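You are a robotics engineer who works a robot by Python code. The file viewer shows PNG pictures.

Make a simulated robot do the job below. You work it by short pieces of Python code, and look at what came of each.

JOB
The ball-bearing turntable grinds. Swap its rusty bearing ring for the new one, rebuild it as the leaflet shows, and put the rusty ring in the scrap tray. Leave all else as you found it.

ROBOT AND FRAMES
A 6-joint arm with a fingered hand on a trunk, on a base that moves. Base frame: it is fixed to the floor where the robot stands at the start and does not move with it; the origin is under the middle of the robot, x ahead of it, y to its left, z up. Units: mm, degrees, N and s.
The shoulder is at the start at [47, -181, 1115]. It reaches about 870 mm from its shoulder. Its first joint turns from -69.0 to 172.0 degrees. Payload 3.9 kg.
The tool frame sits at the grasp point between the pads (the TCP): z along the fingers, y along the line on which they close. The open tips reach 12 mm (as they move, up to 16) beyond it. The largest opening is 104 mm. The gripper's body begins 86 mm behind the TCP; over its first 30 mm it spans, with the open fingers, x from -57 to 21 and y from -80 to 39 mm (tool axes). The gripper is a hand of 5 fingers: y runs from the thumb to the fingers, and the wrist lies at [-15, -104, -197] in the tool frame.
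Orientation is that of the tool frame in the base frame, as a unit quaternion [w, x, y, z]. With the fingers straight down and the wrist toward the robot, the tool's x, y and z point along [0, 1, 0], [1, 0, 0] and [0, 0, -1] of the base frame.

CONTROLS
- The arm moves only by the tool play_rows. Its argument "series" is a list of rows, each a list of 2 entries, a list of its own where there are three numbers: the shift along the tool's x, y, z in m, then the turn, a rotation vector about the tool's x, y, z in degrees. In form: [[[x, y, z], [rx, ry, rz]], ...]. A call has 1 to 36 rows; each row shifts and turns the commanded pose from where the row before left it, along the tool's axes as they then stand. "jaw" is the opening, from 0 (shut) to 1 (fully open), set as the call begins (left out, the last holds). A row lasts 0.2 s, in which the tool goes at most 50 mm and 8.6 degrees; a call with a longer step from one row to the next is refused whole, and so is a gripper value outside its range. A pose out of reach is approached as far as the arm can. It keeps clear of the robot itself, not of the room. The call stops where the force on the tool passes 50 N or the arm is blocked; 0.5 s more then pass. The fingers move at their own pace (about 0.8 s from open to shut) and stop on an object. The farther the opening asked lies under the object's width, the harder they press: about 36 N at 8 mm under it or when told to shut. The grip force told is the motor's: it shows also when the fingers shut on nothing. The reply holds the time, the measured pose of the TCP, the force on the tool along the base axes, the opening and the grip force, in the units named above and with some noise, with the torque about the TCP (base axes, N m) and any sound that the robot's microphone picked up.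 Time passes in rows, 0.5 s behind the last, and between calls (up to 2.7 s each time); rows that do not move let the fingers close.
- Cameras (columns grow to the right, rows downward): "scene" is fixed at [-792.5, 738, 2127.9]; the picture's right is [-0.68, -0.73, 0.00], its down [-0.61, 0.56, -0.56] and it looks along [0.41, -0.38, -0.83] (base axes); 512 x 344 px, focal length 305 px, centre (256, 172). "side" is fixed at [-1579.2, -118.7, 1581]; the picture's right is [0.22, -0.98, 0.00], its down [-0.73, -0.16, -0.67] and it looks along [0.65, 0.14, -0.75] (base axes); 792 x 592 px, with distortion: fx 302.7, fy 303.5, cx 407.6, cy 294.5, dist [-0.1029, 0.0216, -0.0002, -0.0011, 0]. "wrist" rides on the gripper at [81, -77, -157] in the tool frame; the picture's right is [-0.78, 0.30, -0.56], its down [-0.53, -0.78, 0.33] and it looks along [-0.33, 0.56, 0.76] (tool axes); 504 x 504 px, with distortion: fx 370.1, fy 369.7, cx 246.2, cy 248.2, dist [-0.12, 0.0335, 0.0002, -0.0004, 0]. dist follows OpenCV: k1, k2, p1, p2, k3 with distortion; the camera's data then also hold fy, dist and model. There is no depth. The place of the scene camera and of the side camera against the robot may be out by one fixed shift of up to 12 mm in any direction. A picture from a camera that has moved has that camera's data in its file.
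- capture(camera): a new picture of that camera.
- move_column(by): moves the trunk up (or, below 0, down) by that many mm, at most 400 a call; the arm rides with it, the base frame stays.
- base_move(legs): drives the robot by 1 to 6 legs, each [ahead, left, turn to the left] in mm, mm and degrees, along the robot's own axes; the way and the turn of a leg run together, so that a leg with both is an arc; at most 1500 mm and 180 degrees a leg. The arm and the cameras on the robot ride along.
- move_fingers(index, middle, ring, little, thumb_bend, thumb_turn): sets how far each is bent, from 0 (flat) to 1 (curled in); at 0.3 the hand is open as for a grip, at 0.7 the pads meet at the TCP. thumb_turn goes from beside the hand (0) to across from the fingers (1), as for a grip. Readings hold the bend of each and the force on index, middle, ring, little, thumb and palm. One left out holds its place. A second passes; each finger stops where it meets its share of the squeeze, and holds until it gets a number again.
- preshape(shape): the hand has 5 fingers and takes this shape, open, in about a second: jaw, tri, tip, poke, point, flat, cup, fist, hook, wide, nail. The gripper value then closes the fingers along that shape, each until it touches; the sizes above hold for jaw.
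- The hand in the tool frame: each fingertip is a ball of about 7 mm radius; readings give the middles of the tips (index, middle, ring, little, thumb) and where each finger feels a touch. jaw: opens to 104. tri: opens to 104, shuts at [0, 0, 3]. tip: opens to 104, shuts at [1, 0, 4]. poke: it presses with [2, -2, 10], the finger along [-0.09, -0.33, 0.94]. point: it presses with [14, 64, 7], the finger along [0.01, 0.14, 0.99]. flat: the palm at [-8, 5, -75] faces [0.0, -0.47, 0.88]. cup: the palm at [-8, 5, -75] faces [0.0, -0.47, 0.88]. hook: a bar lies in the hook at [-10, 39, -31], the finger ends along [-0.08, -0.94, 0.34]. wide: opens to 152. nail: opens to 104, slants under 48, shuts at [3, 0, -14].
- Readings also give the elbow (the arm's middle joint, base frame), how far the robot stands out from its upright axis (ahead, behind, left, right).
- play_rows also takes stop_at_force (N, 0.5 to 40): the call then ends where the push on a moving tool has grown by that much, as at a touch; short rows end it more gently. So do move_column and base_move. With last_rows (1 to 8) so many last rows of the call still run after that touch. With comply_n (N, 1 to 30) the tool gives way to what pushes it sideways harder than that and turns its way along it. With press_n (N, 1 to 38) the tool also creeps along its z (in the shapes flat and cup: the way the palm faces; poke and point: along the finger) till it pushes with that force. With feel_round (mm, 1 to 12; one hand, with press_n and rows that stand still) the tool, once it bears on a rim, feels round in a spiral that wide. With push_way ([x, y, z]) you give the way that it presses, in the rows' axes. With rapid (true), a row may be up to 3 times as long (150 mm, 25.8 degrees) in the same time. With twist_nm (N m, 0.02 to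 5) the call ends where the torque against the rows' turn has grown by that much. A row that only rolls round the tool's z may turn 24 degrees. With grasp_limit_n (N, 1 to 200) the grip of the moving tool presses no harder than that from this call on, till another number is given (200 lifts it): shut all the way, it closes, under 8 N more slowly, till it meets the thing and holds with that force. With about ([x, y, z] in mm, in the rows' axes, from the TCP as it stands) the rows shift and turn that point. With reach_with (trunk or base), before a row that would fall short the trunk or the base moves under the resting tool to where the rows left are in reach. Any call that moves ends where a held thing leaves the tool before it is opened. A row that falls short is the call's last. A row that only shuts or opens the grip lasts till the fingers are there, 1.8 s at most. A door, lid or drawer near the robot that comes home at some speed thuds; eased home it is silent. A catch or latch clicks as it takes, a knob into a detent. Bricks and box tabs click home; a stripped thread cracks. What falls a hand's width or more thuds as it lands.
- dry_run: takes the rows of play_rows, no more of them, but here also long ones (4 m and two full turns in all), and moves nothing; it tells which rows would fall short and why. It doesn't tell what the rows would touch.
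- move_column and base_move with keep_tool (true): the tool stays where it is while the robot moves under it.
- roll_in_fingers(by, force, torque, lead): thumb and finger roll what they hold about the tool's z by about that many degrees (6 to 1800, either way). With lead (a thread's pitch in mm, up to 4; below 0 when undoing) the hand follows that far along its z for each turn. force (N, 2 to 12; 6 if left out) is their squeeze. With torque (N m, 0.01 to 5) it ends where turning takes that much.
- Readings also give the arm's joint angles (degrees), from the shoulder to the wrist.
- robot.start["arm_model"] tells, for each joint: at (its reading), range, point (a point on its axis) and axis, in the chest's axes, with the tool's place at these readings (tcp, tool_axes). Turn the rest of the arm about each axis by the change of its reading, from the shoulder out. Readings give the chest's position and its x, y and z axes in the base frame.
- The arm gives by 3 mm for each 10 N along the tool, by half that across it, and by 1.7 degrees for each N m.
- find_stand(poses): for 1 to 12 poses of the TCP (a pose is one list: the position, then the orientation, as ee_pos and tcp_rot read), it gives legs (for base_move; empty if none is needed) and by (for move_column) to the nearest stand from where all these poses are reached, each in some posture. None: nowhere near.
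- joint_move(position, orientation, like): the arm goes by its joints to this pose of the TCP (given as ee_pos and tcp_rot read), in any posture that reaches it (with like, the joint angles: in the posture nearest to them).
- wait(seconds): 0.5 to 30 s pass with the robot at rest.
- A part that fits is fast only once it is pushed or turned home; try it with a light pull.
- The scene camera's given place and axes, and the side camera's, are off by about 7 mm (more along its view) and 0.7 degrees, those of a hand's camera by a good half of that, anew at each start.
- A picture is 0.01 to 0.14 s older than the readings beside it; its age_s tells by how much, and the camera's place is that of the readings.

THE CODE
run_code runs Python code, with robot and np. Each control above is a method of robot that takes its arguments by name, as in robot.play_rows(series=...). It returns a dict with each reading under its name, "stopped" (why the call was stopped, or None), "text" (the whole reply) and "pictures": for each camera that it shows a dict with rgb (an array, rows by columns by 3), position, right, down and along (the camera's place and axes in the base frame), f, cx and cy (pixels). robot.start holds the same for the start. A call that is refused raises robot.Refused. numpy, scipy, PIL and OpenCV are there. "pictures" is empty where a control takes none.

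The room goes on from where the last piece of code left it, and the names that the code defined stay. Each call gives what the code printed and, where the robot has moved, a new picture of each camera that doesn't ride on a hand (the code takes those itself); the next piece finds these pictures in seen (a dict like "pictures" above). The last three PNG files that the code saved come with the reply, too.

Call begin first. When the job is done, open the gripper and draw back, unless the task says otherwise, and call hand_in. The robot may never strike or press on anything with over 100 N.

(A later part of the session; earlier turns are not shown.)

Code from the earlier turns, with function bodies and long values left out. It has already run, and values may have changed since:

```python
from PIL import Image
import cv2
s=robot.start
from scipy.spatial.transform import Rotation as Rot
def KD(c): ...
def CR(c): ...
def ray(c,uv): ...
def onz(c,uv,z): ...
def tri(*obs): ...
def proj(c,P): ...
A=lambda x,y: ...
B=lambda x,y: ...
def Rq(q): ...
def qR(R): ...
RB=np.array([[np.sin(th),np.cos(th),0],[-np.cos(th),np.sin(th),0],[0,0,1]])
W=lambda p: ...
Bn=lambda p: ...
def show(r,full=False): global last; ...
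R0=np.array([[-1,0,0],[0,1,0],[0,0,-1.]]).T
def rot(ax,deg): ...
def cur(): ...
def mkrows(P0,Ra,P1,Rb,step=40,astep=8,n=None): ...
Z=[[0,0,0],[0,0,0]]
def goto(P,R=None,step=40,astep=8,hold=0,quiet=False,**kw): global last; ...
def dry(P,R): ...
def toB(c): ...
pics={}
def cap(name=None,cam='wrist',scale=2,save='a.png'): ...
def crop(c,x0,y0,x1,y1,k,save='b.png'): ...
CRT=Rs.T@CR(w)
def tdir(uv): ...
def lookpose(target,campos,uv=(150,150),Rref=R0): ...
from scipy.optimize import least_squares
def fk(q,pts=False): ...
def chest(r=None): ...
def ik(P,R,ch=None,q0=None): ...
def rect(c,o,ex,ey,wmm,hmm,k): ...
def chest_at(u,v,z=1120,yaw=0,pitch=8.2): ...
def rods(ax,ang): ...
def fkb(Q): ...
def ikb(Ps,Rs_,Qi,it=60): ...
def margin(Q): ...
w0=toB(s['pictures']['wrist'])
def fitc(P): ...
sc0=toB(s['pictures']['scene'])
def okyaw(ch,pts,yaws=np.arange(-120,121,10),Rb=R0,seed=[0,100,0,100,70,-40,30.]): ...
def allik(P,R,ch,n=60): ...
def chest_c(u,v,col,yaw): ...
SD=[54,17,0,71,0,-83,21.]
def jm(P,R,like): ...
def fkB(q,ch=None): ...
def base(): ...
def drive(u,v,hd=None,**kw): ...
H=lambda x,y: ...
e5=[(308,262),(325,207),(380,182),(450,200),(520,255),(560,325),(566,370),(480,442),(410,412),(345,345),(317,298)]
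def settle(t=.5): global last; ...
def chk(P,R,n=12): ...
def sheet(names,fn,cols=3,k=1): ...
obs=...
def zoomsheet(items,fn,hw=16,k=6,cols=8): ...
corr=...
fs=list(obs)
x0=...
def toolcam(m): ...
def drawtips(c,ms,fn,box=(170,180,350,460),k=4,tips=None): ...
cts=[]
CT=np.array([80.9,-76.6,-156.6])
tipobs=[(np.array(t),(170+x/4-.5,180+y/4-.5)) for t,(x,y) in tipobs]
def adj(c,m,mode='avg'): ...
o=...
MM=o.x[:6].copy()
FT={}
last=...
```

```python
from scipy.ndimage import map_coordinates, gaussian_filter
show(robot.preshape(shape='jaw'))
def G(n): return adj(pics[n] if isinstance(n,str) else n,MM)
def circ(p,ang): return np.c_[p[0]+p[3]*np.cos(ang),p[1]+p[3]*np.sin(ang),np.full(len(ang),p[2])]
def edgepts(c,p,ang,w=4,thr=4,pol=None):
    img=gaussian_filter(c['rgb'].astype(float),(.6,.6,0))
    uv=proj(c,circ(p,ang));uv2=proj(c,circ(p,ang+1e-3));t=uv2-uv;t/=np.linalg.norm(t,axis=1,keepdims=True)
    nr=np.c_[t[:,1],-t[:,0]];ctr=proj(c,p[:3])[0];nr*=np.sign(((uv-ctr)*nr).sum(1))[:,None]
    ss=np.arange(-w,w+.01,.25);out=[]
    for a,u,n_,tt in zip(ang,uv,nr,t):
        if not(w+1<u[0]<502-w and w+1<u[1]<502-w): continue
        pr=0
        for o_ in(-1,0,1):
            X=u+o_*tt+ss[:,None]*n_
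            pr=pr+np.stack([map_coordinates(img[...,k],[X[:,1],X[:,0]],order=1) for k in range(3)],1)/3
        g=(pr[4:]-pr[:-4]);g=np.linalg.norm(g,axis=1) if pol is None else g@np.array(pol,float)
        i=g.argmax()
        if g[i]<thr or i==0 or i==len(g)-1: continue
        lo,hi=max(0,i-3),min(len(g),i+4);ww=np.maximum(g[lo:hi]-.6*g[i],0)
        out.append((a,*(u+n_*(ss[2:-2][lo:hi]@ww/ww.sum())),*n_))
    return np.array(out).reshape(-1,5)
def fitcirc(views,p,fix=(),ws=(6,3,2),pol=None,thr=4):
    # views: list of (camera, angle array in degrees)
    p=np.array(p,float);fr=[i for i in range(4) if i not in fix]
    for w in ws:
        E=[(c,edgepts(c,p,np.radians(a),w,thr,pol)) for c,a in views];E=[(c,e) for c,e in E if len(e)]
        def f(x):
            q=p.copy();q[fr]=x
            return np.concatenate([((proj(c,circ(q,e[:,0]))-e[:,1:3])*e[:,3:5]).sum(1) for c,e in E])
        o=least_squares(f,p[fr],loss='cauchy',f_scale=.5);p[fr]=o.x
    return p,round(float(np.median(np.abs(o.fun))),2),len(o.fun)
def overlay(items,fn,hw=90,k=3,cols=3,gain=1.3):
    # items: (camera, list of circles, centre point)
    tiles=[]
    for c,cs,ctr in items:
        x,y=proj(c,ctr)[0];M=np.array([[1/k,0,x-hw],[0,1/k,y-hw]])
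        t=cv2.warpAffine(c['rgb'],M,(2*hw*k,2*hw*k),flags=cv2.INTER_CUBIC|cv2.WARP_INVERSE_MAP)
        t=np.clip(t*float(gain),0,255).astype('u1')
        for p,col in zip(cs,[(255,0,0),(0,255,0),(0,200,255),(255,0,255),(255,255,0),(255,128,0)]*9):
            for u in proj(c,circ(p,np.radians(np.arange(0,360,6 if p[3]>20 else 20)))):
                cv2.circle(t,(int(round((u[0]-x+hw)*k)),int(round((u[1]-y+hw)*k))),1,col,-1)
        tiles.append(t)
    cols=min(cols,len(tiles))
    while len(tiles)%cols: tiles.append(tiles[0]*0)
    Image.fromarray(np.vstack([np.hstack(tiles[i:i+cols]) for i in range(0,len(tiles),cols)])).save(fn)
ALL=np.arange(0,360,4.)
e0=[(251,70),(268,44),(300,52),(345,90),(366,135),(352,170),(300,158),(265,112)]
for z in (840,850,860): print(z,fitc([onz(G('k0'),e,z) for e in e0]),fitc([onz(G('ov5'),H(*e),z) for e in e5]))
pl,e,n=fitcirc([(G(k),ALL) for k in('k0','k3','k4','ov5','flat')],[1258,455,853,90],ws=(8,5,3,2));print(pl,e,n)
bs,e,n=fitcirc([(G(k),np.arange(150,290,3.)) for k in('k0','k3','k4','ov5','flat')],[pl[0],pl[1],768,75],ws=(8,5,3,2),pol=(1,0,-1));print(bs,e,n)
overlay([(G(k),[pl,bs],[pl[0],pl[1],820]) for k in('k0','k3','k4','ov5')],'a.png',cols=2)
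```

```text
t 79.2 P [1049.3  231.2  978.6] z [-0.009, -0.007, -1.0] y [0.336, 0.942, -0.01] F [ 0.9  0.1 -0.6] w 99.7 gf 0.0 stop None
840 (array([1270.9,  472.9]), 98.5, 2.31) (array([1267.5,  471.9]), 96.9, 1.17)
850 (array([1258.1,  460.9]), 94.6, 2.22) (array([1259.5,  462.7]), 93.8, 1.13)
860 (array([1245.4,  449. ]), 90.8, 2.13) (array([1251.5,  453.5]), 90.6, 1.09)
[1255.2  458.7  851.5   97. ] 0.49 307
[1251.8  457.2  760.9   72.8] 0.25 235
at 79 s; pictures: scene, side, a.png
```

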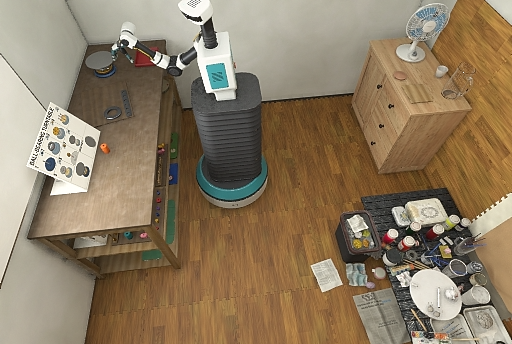

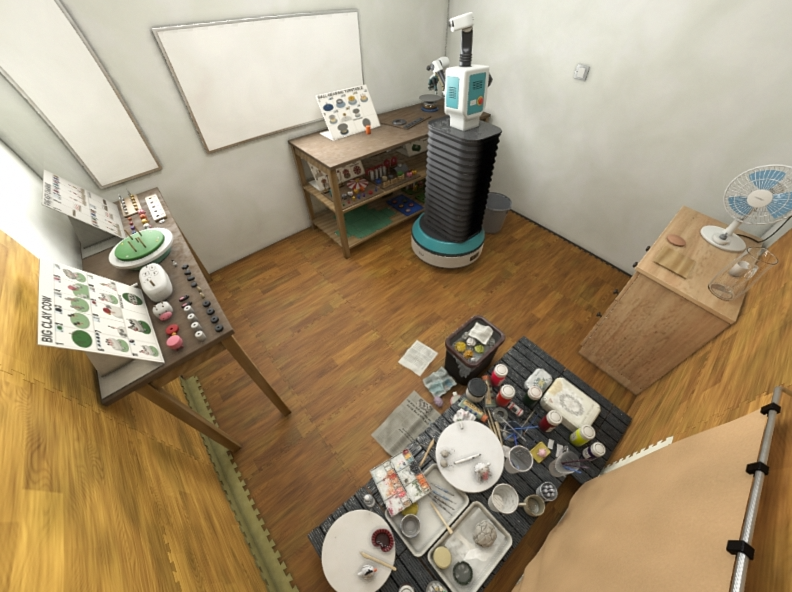

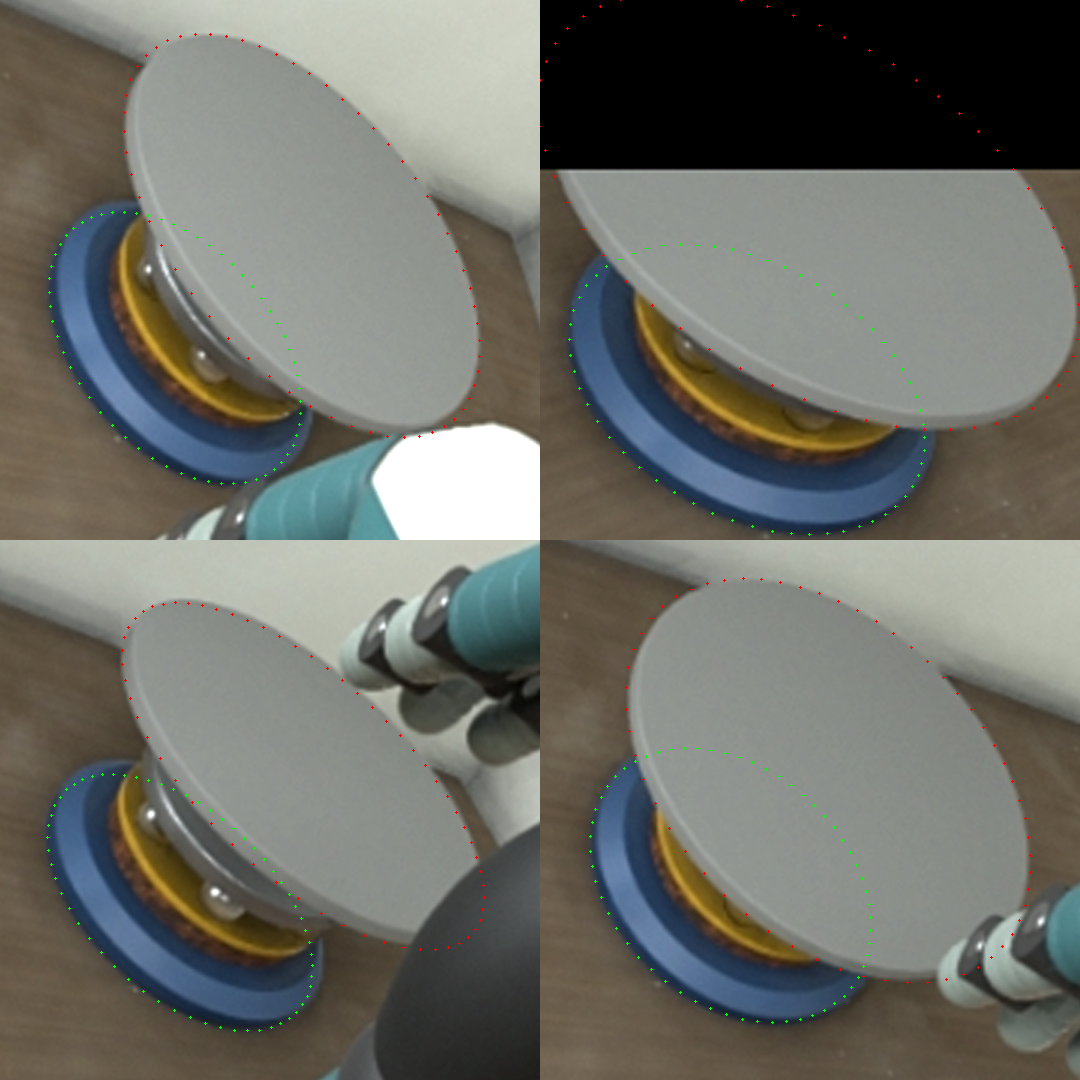

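```python
print('front edge',onz(G('ov5'),H(798,881),760),onz(G('ov5'),H(540,1003),760),onz(G('ov3'),H(250,1003),760),onz(G('k0'),(403,428),760),onz(G('k0'),(207,502),760))
print('back',onz(G('ov5'),H(0,70),760),onz(G('ov5'),H(636,291),760))
print('tray',[onz(G('ov5'),H(*e),782) for e in [(441,680),(460,664),(485,945),(510,950),(710,872)]],[onz(G('k4'),e,782) for e in [(272,444),(365,428)]])
w0['tool']=(Bn(s['ee_pos']),RB.T@Rq(s['tcp_rot']))
r0=[(74,280),(85,245),(130,228),(172,245),(189,285),(178,320),(135,338),(92,322)];r3=[(228,480),(240,445),(270,429),(305,440),(318,480)]
for z in (220,250,280): print(z,fitc([onz(G(w0),e,z) for e in r0]),fitc([onz(G('k3'),e,z) for e in r3]))
print('bottom',onz(G(w0),(113,301),5))
for P,R in [([1130,260,850],rot('z',-25)@rot('x',55)@R0),([1150,270,850],rot('z',-35)@rot('x',55)@R0),([1180,270,850],rot('z',-25)@rot('x',60)@R0)]:
    q,w_,el=chk(P,R);print(q,w_,el,'cam',P+R@CT,'wrist',P+R@np.array([-15,-104,-197]))
    c=dict(pics['k5']);c['position']=P+R@CT;c['right'],c['down'],c['along']=(R@CRT).T;print(proj(c,[[1254,458,850],[1254,458,780]]))
```

```text
front edge [1585.4   58.2  760. ] [1307.2   54.2  760. ] [710.1  53.3 760. ] [1411.    54.5  760. ] [1108.1   54.1  760. ]
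back [1002.4  640.3  760. ] [1582.6  636.   760. ]
tray [array([1258.2,  244.1,  782. ]), array([1273.2,  252.8,  782. ]), array([1261.1,   99.7,  782. ]), array([1276.7,   93.1,  782. ]), array([1453.8,   95.4,  782. ])] [array([1256.1,  250.1,  782. ]), array([1457.1,  250.4,  782. ])]
220 (array([1223.1, -395.1]), 145.4, 2.56) (array([1219.1, -412.9]), 154.7, 3.84)
250 (array([1211. , -398.5]), 140.4, 2.47) (array([1210. , -390.6]), 149.5, 3.72)
280 (array([1198.9, -401.8]), 135.5, 2.38) (array([1200.8, -368.4]), 144.3, 3.59)
bottom [1218.7 -400.3    5. ]
[ 14.1  25.7   0.   70.6 -94.5 -19.2 120.9] [ 0.  18.8 24. ] [1023.2 -250.4  892.5] cam [983.9 138.1 877.1] wrist [1050.2   53.3  877.8]
[[206.4 257.9]
 [171.8 308.9]]
[ 19.1  21.1   0.   65.6 -89.4 -28.  111.5] [ 0.  18.9 36.9] [ 999.3 -222.5  890.6] cam [985.  175.3 877.1] wrist [1035.5   80.3  877.8]
[[169.6 235.4]
 [132.2 290.8]]
[  17.9   32.3    0.    60.5 -121.   -20.8  153.5] [ 0.  18.5 19.9] [1056.7 -235.5  916.5] cam [1033.2  146.6  862. ] wrist [1099.5   61.9  858.4]
[[169.4 256.9]
 [131.5 315.3]]
at 79 s; pictures: none, as the robot has not moved
```

```python
goto([1150,270,900],rot('z',-35)@rot('x',55)@R0,step=30,astep=6)
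goto([1160,290,835],rot('z',-35)@rot('x',55)@R0,step=20,stop_at_force=10)
settle();c=cap('side1');print(last['joint angles'],Bn(last['elbow']))
x,y=proj(G(c),[1254,458,815])[0].astype(int);crop(c,max(0,x-100),y-100,x+100,y+100,5)
```

```text
t 81.9 P [1150.   268.8  901.8] z [0.473, 0.674, -0.568] y [0.329, 0.463, 0.823] F [ 0.3 -0.3 -0.2] w 98.2 gf 0.0 stop None
t 85.2 P [1162.   290.1  833.3] z [0.475, 0.668, -0.573] y [0.329, 0.469, 0.819] F [-0.1 -0.4  1.1] w 98.2 gf 0.0 stop None
[23.4, 21.3, 0.0, 57.4, -98.2, -27.2, 120.4] [ 999.3 -199.9  900.6]
at 86 s; pictures: scene, side, a.png, b.png
```

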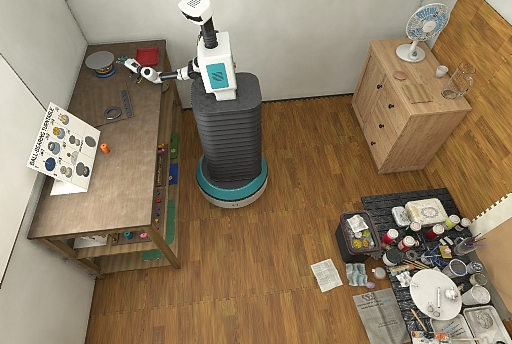

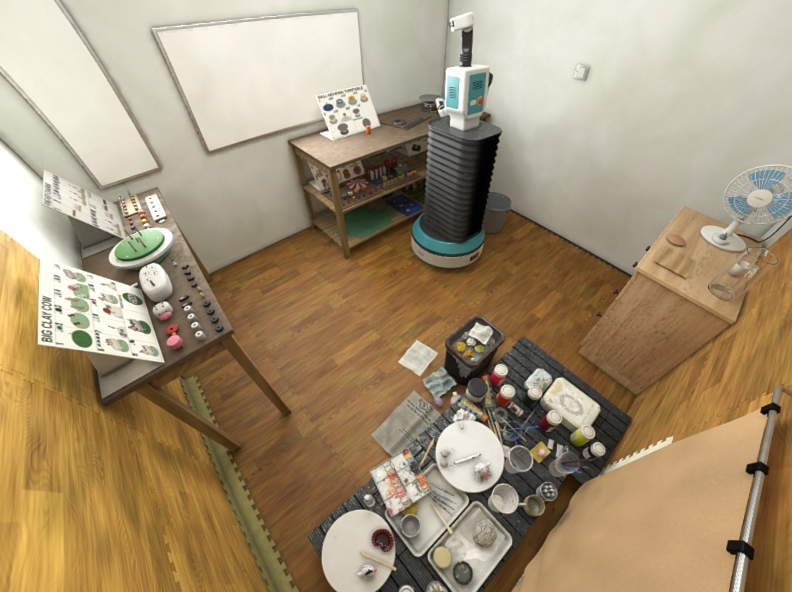

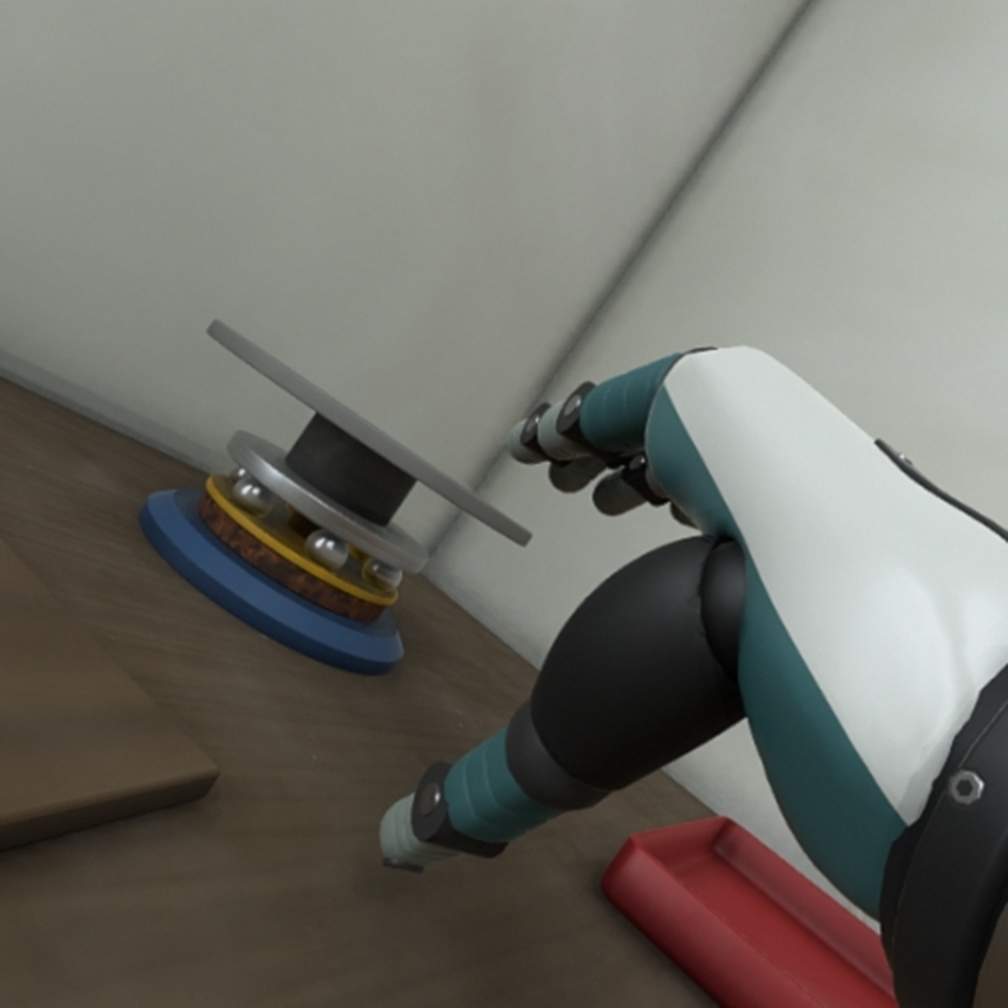

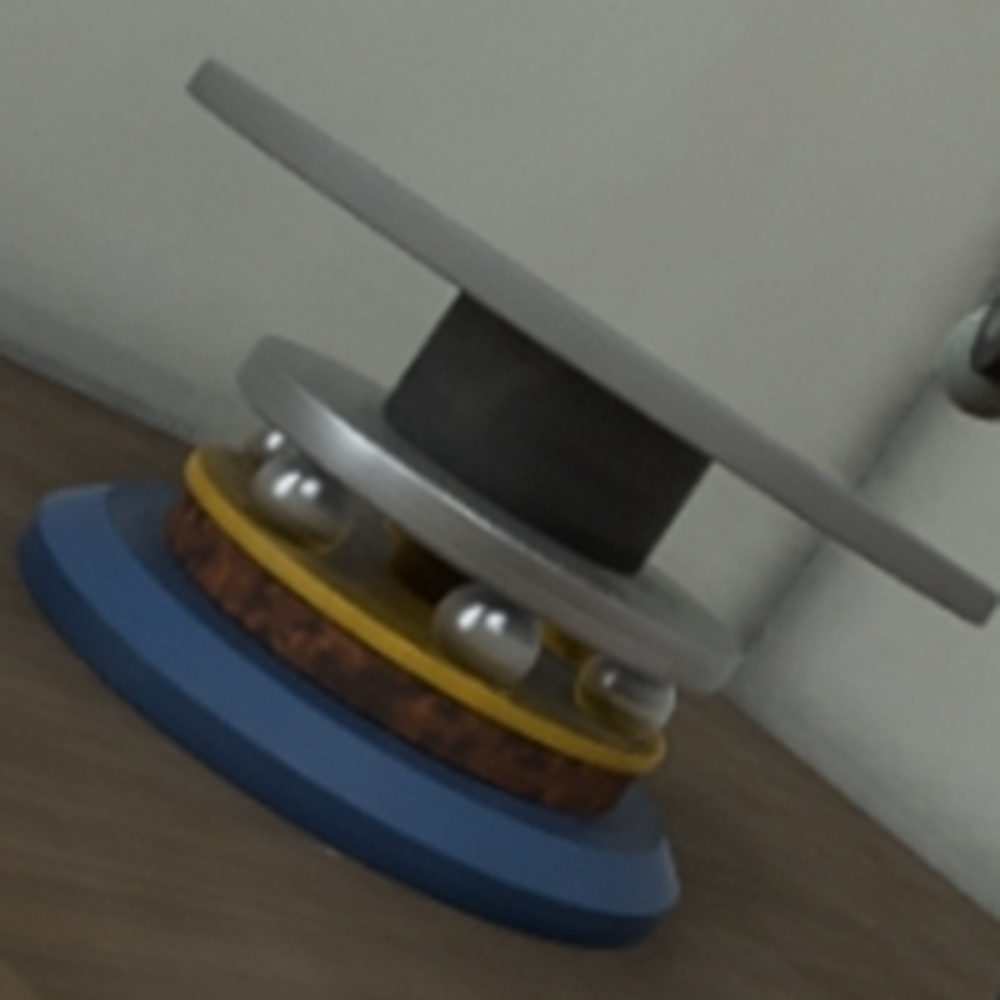

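```python
def sideview(c,ctr,fn,z0=750,z1=870,hw=110,k=5,cs=()):
    d=np.array([ctr[0],ctr[1],0])-np.array([*c['position'][:2],0]);d/=np.linalg.norm(d);ex=np.array([d[1],-d[0],0])
    o=np.array([ctr[0],ctr[1],z1])-hw*ex
    im=np.clip(rect(c,o,ex,[0,0,-1],2*hw,z1-z0,k)*1.4,0,255).astype('u1')
    for z in range(z0,z1+1,10):
        cv2.line(im,(0,(z1-z)*k),(25,(z1-z)*k),(255,0,0),1);cv2.putText(im,str(z),(27,(z1-z)*k+4),0,.4,(255,0,0),1)
    for x in range(-hw//10*10,hw+1,10): cv2.line(im,((x+hw)*k,0),((x+hw)*k,12 if x%50 else 25),(255,0,0),1)
    for p in cs:
        for X in circ(p,np.radians(np.arange(0,360,5))):
            r_=X-c['position'];t=((o-c['position'])@d)/(r_@d);Y=c['position']+t*r_
            cv2.circle(im,(int(round((Y-o)@ex*k)),int(round((z1-Y[2])*k))),1,(0,255,0),-1)
    Image.fromarray(im).save(fn)
C=np.array([1254,458.5])
sideview(G('side1'),C,'a.png',z0=730,z1=880,k=6,cs=[[*C,856,95],[*C,848,95],[*C,817,30],[*C,817,54],[*C,760,75],[*C,776,53],[*C,786,53]])
```

```text
at 86 s; pictures: a.png
```

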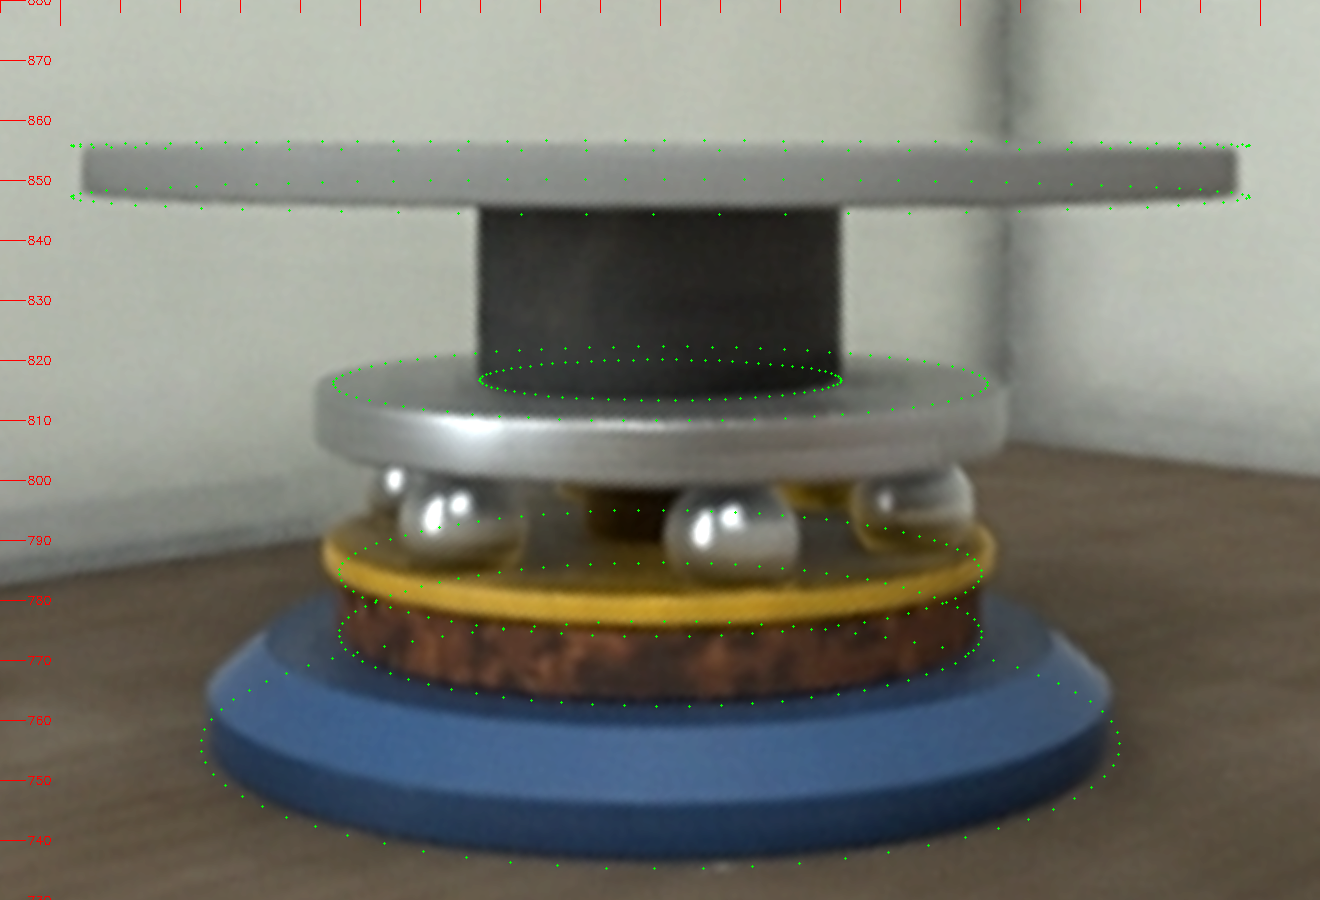

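```python
RU=np.array([[1,0,0],[0,0,-1],[0,1,0.]]).T
def platpose(Cc,zmid,psi,phi=0,off=(-42,42)):
    Rh=rot('z',psi)@RU
    P=np.array([Cc[0],Cc[1],zmid])-Rh@np.array([off[0],0,off[1]])
    return P,rot('z',psi)@rot('x',phi)@RU
goto([1120,230,950],rot('z',-30)@rot('x',30)@R0,step=30,astep=6)
for (u,v,hd) in [(700,-400,0),(760,-330,0),(760,-330,-15)]:
  for psi in (-40,-20,0):
    P,R=platpose(C,852,psi,10)
    print(u,v,hd,psi)
    for q,s_,el in allik(P,R,chest_c(u,v,60,hd),80):
        if q[1]<90: print('    ',q,round(s_),el)
for n,uv in [('bin',(340,258)),('bin',(372,240)),('paper',(311,264)),('paper',(331,258)),('dresser',(352,100)),('dresser',(380,174)),('table',(361,197))]: print(n,onz(sc0,uv,0))
```

```text
t 87.2 P [1119.8  229.4  953.5] z [0.242, 0.432, -0.869] y [0.43, 0.755, 0.495] F [0.1 0.5 0.3] w 98.2 gf 0.0 stop None
700 -400 0 -40
700 -400 0 -20
700 -400 0 0
760 -330 0 -40
     [  39.9   13.8    0.    47.9  -39.4  -35.8 -119.9] 44 [1017.7  -45.8  934.9]
     [ 38.9  25.7   0.   60.3 164.   42.9  42.5] 71 [1081.9  -63.2  950.6]
760 -330 0 -20
     [  35.6   22.1    0.    57.3    3.3  -28.  -162.2] 50 [1062.9  -72.5  932.7]
     [  36.3   34.3    0.    49.  -147.    23.    -4.5] 31 [1124.7  -86.7  963.5]
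760 -330 0 0
     [ 43.2  32.    0.   47.8  59.2 -34.1 140.6] 36 [1113.5  -57.2  979.5]
     [ 48.7  33.2   0.   17.4 -81.3  31.6 -87.8] 25 [1119.5  -41.1 1002.3]
760 -330 -15 -40
     [ 53.3   6.2   0.   41.6 150.1  33.4  39.2] 43 [1055.2  -55.6  984.7]
     [  56.2   -1.     0.    19.   -68.7  -24.8 -101.3] 19 [1017.7  -34.   997.3]
760 -330 -15 -20
     [  53.3   14.3    0.    27.6 -143.    15.8  -29.9] 17 [1097.8  -73.6  990.2]
760 -330 -15 0
bin [  -34.1 -1098.7     0. ]
bin [   67.7 -1368.1     0. ]
paper [ -50.9 -885.5    0. ]
paper [  -26.4 -1035.5     0. ]
dresser [ 1516.1 -1659.1     0. ]
dresser [  621.2 -1628.1     0. ]
table [  426.6 -1400.7     0. ]
at 87 s; pictures: scene, side
```

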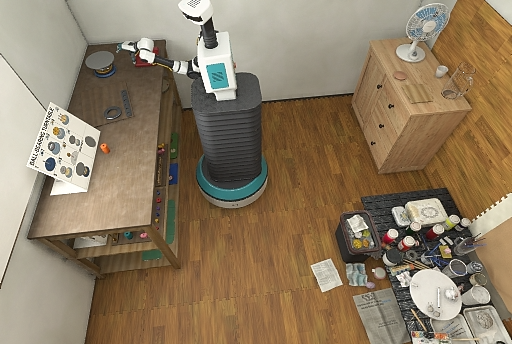

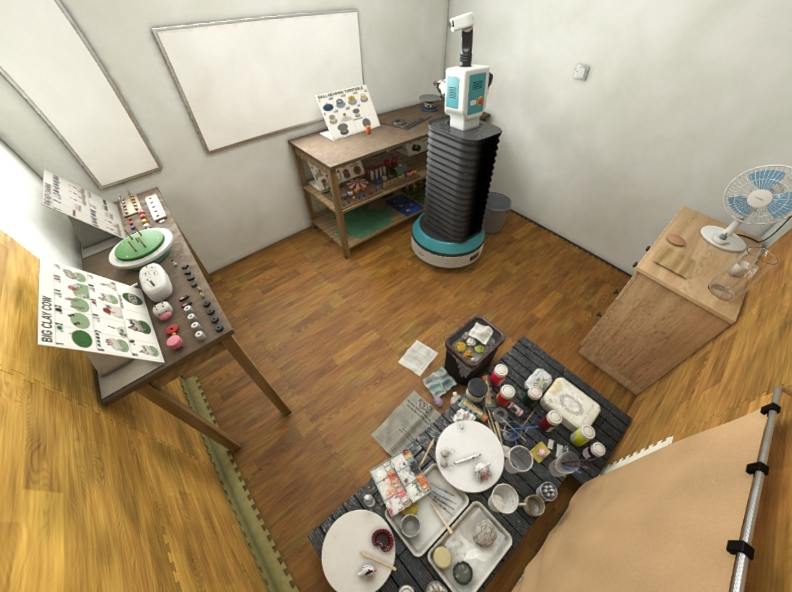

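```python
def evalposes(ch,poses,seed):
    cp,cr=ch
    Ps=np.array([cr.T@(np.array(p,float)-cp) for p,R in poses]);Rs_=np.array([cr.T@R for p,R in poses])
    Q,e,sv,ps=ikb(Ps,Rs_,np.tile(seed,(len(poses),1)))
    return Q,e.max(),margin(Q).min(),sv.min(),(cp+ps[:,2]@cr.T)[:,2].min()
SA=[40,14,0,60,-39,-45,-120.]
for (u,v) in [(790,-255)]:
 for col in (0,30,60,100):
  for hd in (0,5,10,15):
    ch=chest_c(u,v,col,hd);o=''
    for psi in (-50,-40,-30,-20):
        P,R=platpose(C,852,psi,10);a=rot('z',psi)@np.array([0,1,0])
        Q,e,m,sv,ez=evalposes(ch,[(P,R),(P+[0,0,60],R),(P-90*a,R),(P+[0,0,60]-90*a,R)],SA)
        o+=' | %2d %3d %3d %3d'%(e,m,sv,ez)
    Q,e,m,sv,ez=evalposes(ch,[([*C,z],rot('z',-25)@R0) for z in(780,850,920)],SD)
    print(col,hd,o,'|| %2d %3d %3d %3d'%(e,m,sv,ez),okyaw(ch,[[*C,z] for z in (780,850,900)],seed=SD))
```

```text
0 0  |  0  22  79 800 |  0  28  78 794 |  0  25  74 806 |  0  21  45 840 ||  0  30  68 931 .....#########...........
0 5  |  0  30  84 797 |  0  27  82 801 |  0  22  48 839 | 39  23  12 868 ||  0  28  72 921 ....###########..........
0 10  |  0  29  87 802 |  0  24  59 826 | 21  20  10 878 | 96  22   2 925 ||  0  28  65 918 ...############..........
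0 15  |  0  24  70 820 |  0  20  13 880 | 77  18   9 957 | 129  23   4 988 ||  0  29  52 926 ...############..........
30 0  |  0  22  73 831 |  0  30  71 825 |  0  28  72 834 |  0  21  63 866 ||  0  35  58 967 ......#######............
30 5  |  0  30  78 828 |  0  32  76 831 |  0  27  64 859 |  0  28  14 886 ||  0  33  65 953 .....#########...........
30 10  |  0  34  82 832 |  0  29  73 850 |  0  25  25 892 | 70  28   8 924 ||  0  32  67 947 ....##########...........
30 15  |  0  29  80 846 |  0  25  41 887 | 51  23   8 941 | 113  21   3 996 ||  0  34  55 950 ....###########..........
60 0  |  0  22  66 863 |  0  30  63 856 |  0  29  62 864 |  0  20  64 889 ||  0  31  39 1010 .......#####.............
60 5  |  0  29  71 860 |  0  37  68 861 |  0  32  65 882 |  0  32  47 907 ||  0  38  53 991 ......#######............
60 10  |  0  36  76 863 |  0  34  72 875 |  0  30  52 911 | 26  23  14 934 ||  0  37  59 980 .....########............
60 15  |  0  34  80 873 |  0  31  62 903 | 12  28   4 945 | 84  15   4 980 ||  0  38  59 977 ....##########...........
100 0  |  0  23  56 907 |  0  29  50 900 |  0  33  46 904 |  0  20  49 921 || 11  14   9 1064 .........................
100 5  |  0  29  61 904 |  0  36  55 903 |  0  40  50 917 |  0  31  47 941 ||  0  14   7 1043 .........................
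100 10  |  0  35  66 905 |  0  42  60 913 |  0  38  52 939 |  0  40  41 957 ||  0  31  35 1031 .......#####.............
100 15  |  0  41  71 912 |  0  39  65 931 |  0  37  51 963 | 21  21   7 985 ||  0  39  45 1024 ......######.............
at 87 s; pictures: none, as the robot has not moved
```

```python
def follow(poses,step=35,astep=7,**kw):
    global last
    P0,Ra=cur();rows=[]
    for P,R in poses:
        rows+=mkrows(P0,Ra,P,R,step,astep);P0,Ra=np.array(P,float),R
    while rows:
        r=robot.play_rows(series=rows[:36],**kw);rows=rows[36:];last=r
        if r['stopped']: break
    return show(r)
def jpath(qb,n=12,pr=True):
    qa=np.array(last['joint angles']);out=[]
    for t in np.linspace(0,1,n+1)[1:]:
        q=qa+(np.array(qb)-qa)*t;p,R,L=fkB(q);out.append((p,R))
        _,_,sv,_=ikb(*[x[None] for x in fk(q)],q[None],1)
        if pr: print(q,p,'cam',(p+R@CT)[2].round(),'elb',L[2][2].round(),'sv',sv.round())
    return out
print(last['joint angles'])
Pn=np.array([1120,200,960.]);Rn=rot('z',-40)@RU
print(allik(Pn,Rn,chest()))
qb=ikb((chest()[1].T@(Pn-chest()[0]))[None],(chest()[1].T@Rn)[None],np.array([SA]))[0][0]
path=jpath(qb)
```

```text
[24.1, 21.3, 0.0, 104.5, -11.9, -65.8, 32.5]
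[(array([  24.6,   10. ,    0. ,  105.5,  -21.9,  -82.7, -145.8]), np.float64(92.15096292253493), array([ 937.7, -188.7,  885. ])), (array([-48.2, 144.4,   0. , 115.4,  25.6, -53.3, -27.1]), np.float64(84.08862231684586), array([1072.6,  -97.4, 1320.6]))]
[ 24.1  20.4   0.  104.6 -12.7 -67.2  17.6] [1120.1  219.9  947.1] cam 1028.0 elb 899.0 sv [91.]
[ 24.2  19.4   0.  104.7 -13.6 -68.6   2.8] [1125.2  211.5  942.3] cam 1005.0 elb 897.0 sv [91.]
[ 24.2  18.5   0.  104.7 -14.4 -70.  -12.1] [1130.4  203.9  939.9] cam 987.0 elb 895.0 sv [91.]
[ 24.3  17.5   0.  104.8 -15.2 -71.4 -26.9] [1135.2  197.4  939.6] cam 972.0 elb 894.0 sv [91.]
[ 24.3  16.6   0.  104.9 -16.  -72.9 -41.8] [1139.1  192.4  941.3] cam 963.0 elb 893.0 sv [91.]
[ 24.3  15.7   0.  105.  -16.9 -74.3 -56.6] [1141.8  189.1  944.3] cam 960.0 elb 891.0 sv [91.]
[ 24.4  14.7   0.  105.1 -17.7 -75.7 -71.5] [1143.   187.6  948.2] cam 963.0 elb 890.0 sv [91.]
[ 24.4  13.8   0.  105.2 -18.5 -77.1 -86.4] [1142.3  187.8  952.3] cam 971.0 elb 889.0 sv [91.]
[  24.4   12.8    0.   105.2  -19.4  -78.5 -101.2] [1139.6  189.5  956. ] cam 983.0 elb 888.0 sv [91.]
[  24.5   11.9    0.   105.3  -20.2  -79.9 -116.1] [1135.   192.4  958.8] cam 999.0 elb 887.0 sv [91.]
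[  24.5   10.9    0.   105.4  -21.   -81.3 -130.9] [1128.4  196.1  960.3] cam 1017.0 elb 886.0 sv [92.]
[  24.6   10.     0.   105.5  -21.9  -82.7 -145.8] [1120.  200.  960.] cam 1037.0 elb 885.0 sv [92.]
at 87 s; pictures: none, as the robot has not moved
```

```python
follow([(p+[0,0,30],R) for p,R in path])
print(last['joint angles'])
goto([1080,130,970],Rn)
drive(760,-260,5)
settle(1.0);c=cap('pu1');print(last['joint angles'],last['stands out'])
```

```text
t 94.8 P [1119.9  200.7  986.9] z [0.649, 0.761, 0.004] y [0.003, 0.003, -1.0] F [-0.1 -0.5  0.3] w 98.2 gf 0.1 stop None
[27.7, 9.3, 0.0, 107.3, -22.6, -86.9, -148.2]
t 96.0 P [1078.5  127.9  969.2] z [0.641, 0.768, 0.002] y [0.0, 0.003, -1.0] F [ 0.4 -0.4  0.1] w 98.2 gf 0.0 stop None
t 98.0 P [1098.3  259.1  969.8] z [0.57, 0.822, 0.002] y [-0.0, 0.003, -1.0] F [ 0.6 -0.7  0.5] w 98.2 gf 0.0 stop None
base [ 762.5 -260.2    4.7]
[16.3, 1.5, 0.0, 122.1, -29.5, -88.9, -151.9] [517.0, 306.0, 284.0, 397.0]
at 99 s; pictures: scene, side, a.png
```

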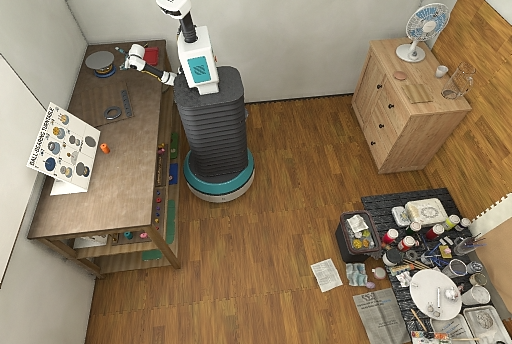

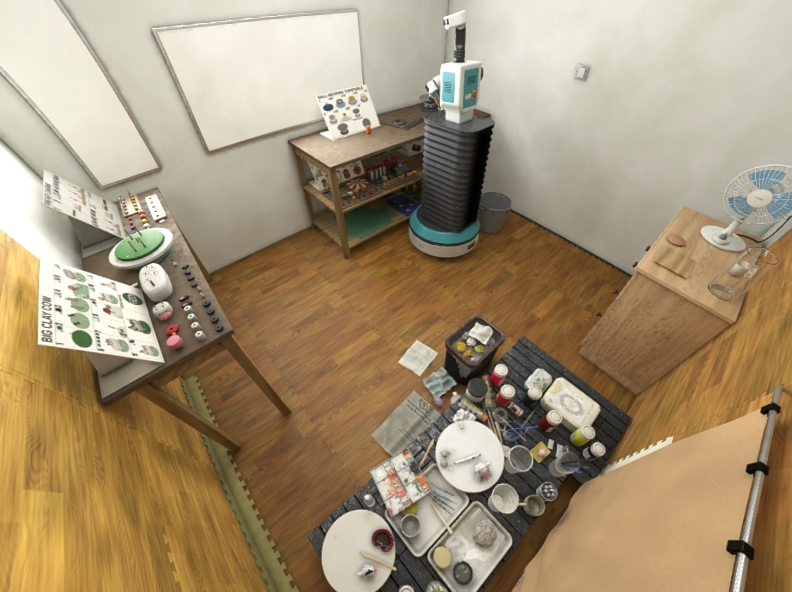

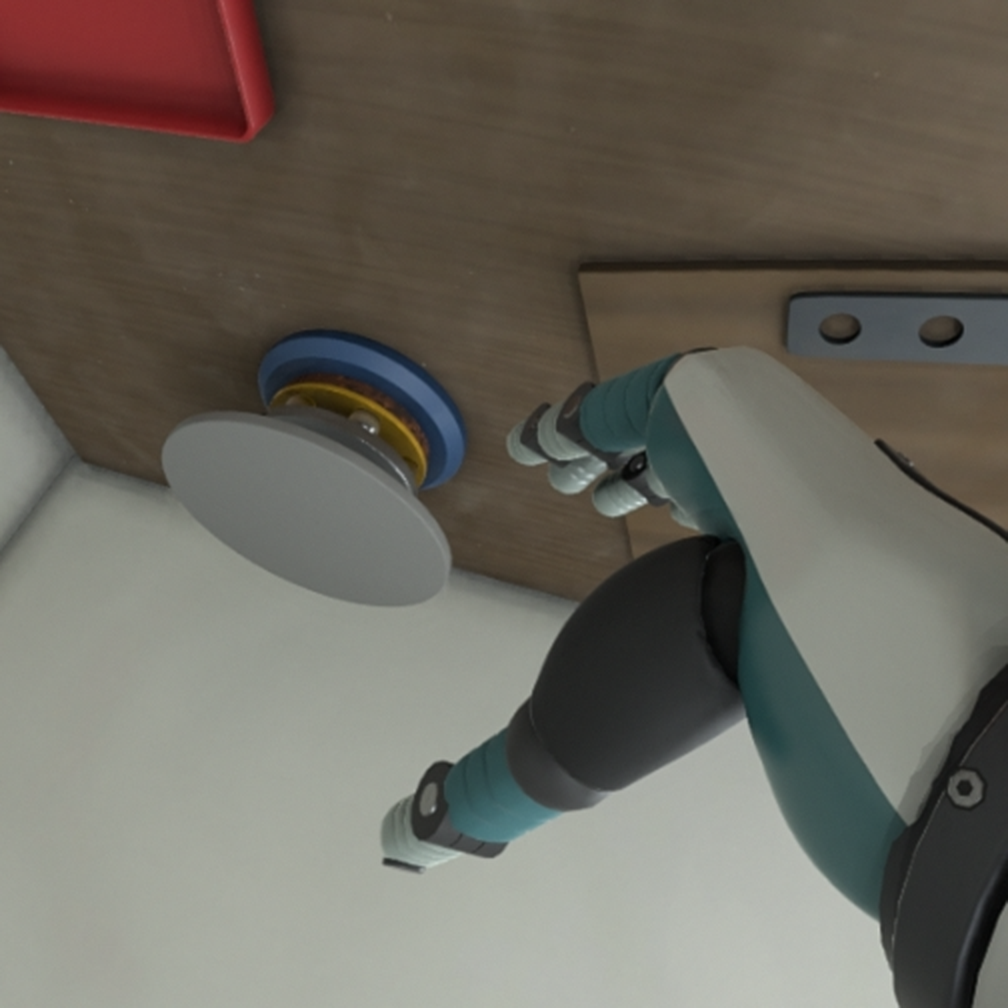

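```python
print(proj(G('pu1'),[[1118,301.9,769.5],[997.6,296.7,774],[957.6,285.9,773.7]])*2+.5,'vs (579,271) (839,327) (941,331)')
drive(785,-218,5,stop_at_force=10)
settle(1.0);c=cap('pu2',save=None)
overlay([(G(k),[[*C,856,93.5],[*C,761,74],[*C,791,55.5]],[*C,820]) for k in('pu1','pu2')],'a.png',cols=2)
crop(toB(robot.capture(camera='side')['pictures']['side']),390,140,530,280,6,'b.png')
crop(toB(robot.capture(camera='scene')['pictures']['scene']),130,80,280,220,6,'c.png')
```

```text
[[579.8 269.1]
 [842.9 323.9]
 [944.4 326.6]] vs (579,271) (839,327) (941,331)
t 100.9 P [1118.2  302.9  970.3] z [0.568, 0.823, 0.001] y [-0.0, 0.001, -1.0] F [ 0.2 -0.2  0.2] w 98.2 gf 0.0 stop None
base [ 782.9 -212.4    5.4]
at 102 s; pictures: scene, side, a.png, b.png, c.png
```

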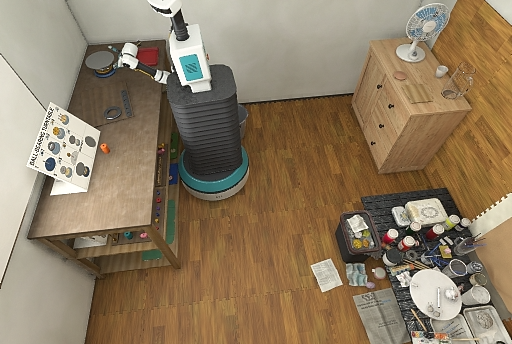

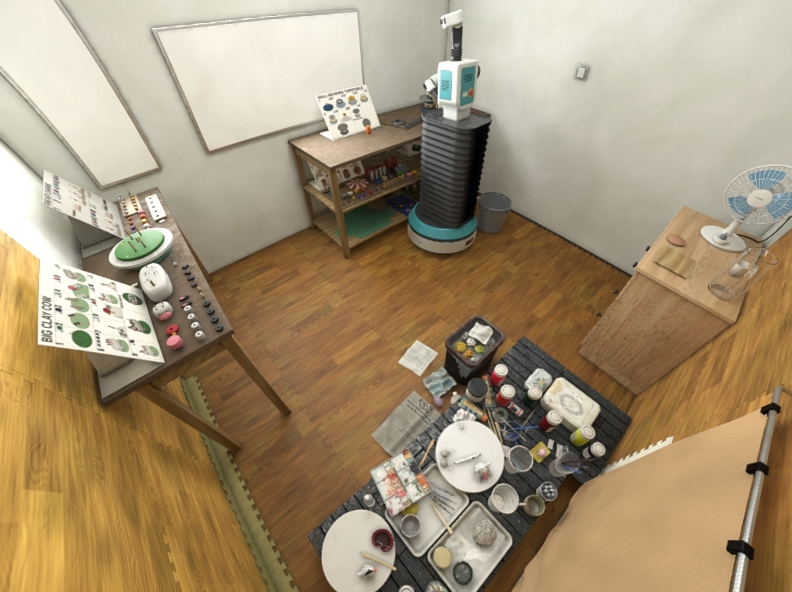

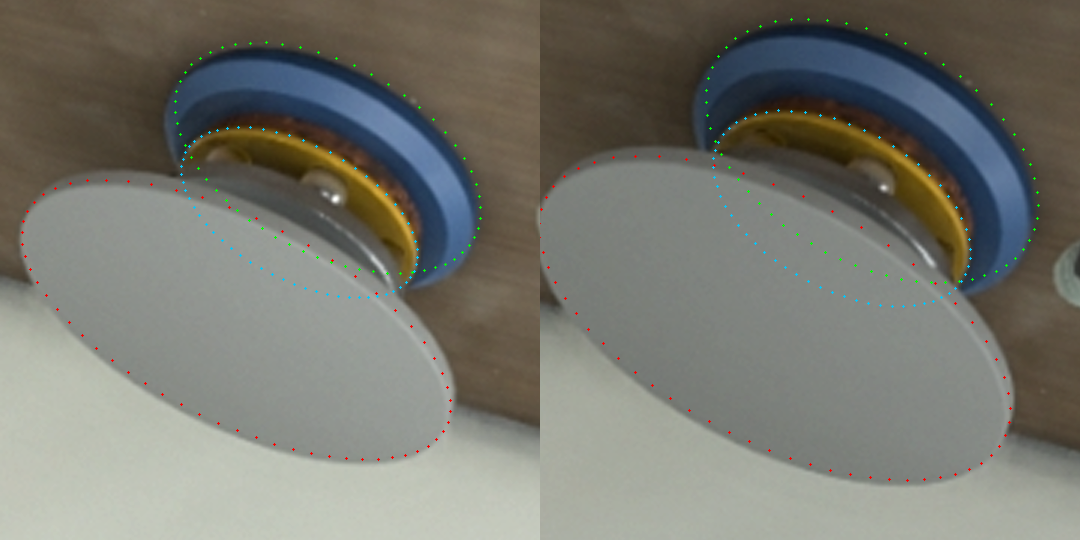

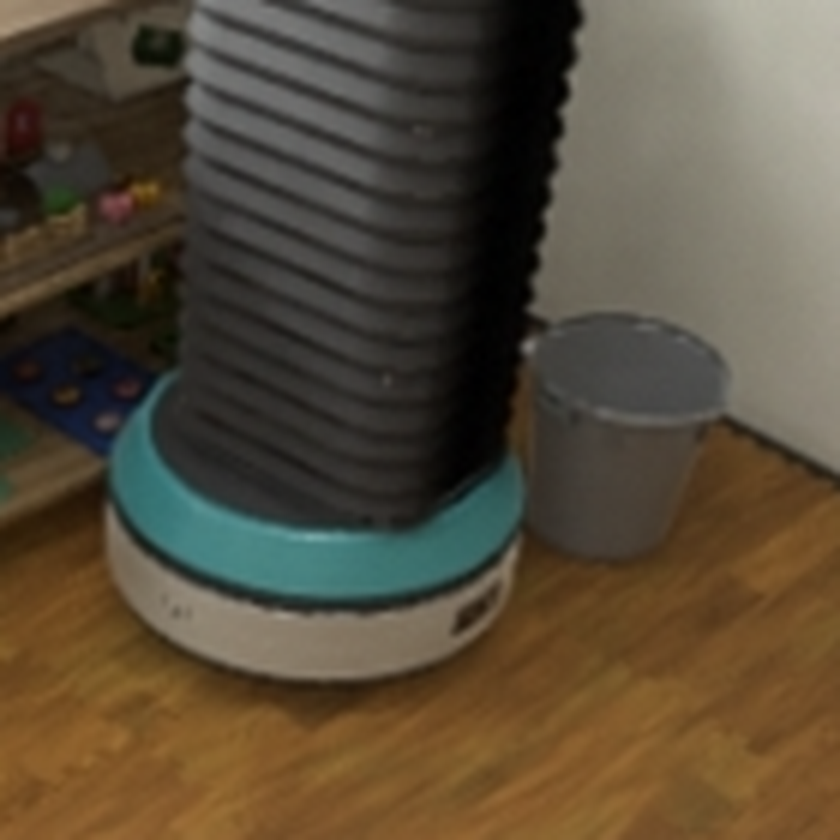

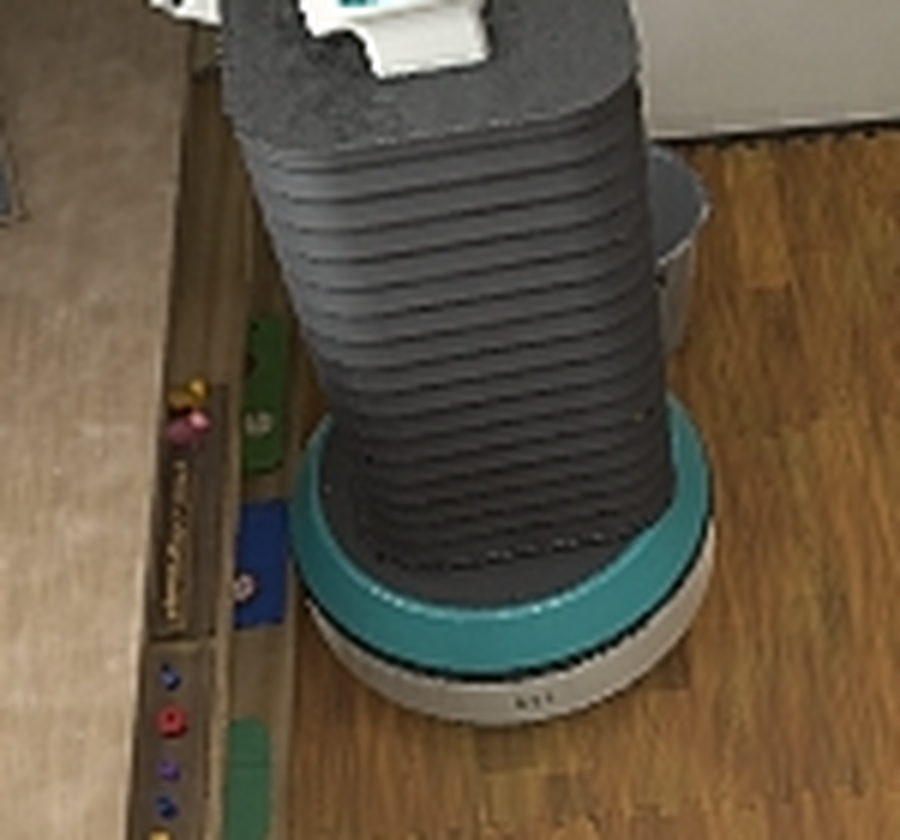

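```python
def jaw(wmm,n=2,full=104.,**kw):
    global last
    last=robot.play_rows(series=[Z]*n,jaw=float(np.clip(wmm/full,0,1)),**kw);return last
def fing(r=None):
    r=r or last
    print('w',r['grip_width'],'gf',r['gripper_force'],'ff',r['finger forces'],'tips',r['fingertips'],{k:v for k,v in r.items() if 'touch' in k})
for w_ in (8,36): jaw(w_,4);fing()
Pg,Rg=platpose(C,852,-40,10);a=rot('z',-40)@np.array([0,1,0.])
print(Pg,chk(Pg-100*a,Rg),chk(Pg,Rg))
goto(Pg-100*a+[0,0,60],Rg,step=30)
goto(Pg-90*a,Rg,step=15,stop_at_force=8)
settle();print(last['joint angles'],Bn(last['elbow']));c=cap('pu3')
```

```text
w 8.3 gf 0.1 ff [0.2, 0.0, 0.0, 0.0, 0.0, 0.0] tips [[6.0, 11.1, 4.4], [-10.4, 10.9, 4.2], [-27.4, 12.3, 1.3], [-42.9, 13.8, -11.4], [0.0, -12.4, 2.3]] {}
w 35.5 gf 0.1 ff [0.0, 0.0, 0.0, 0.0, 0.0, 0.0] tips [[5.9, 24.5, 4.5], [-10.1, 24.5, 3.8], [-28.2, 25.8, 1.3], [-42.9, 27.5, -12.0], [-0.5, -26.1, 3.2]] {}
[1259.2  399.3  852. ] (array([   4.8,   13.9,    0. ,   97.8,  -36.6,  -57.5, -120.6]), array([ 0. , 23.2, 75.8]), array([1037.7, -131.4,  859.8])) (array([  18.4,   20.4,    0. ,   77.8,  -30.5,  -49.4, -120.3]), array([ 0. , 24.2, 67.5]), array([1066.8,  -56.5,  887.2]))
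t 107.0 P [1196.2  323.   912.7] z [0.632, 0.756, 0.172] y [0.112, 0.131, -0.985] F [ 0.6  0.2 -0.7] w 35.5 gf 0.1 stop None
t 109.9 P [1200.3  330.6  850.7] z [0.633, 0.755, 0.171] y [0.112, 0.13, -0.985] F [ 0.4 -0.6 -0.2] w 35.5 gf 0.1 stop None
[6.1, 14.2, 0.0, 96.6, -36.2, -57.5, -121.2] [1039.2 -124.8  858. ]
at 110 s; pictures: scene, side, a.png
```

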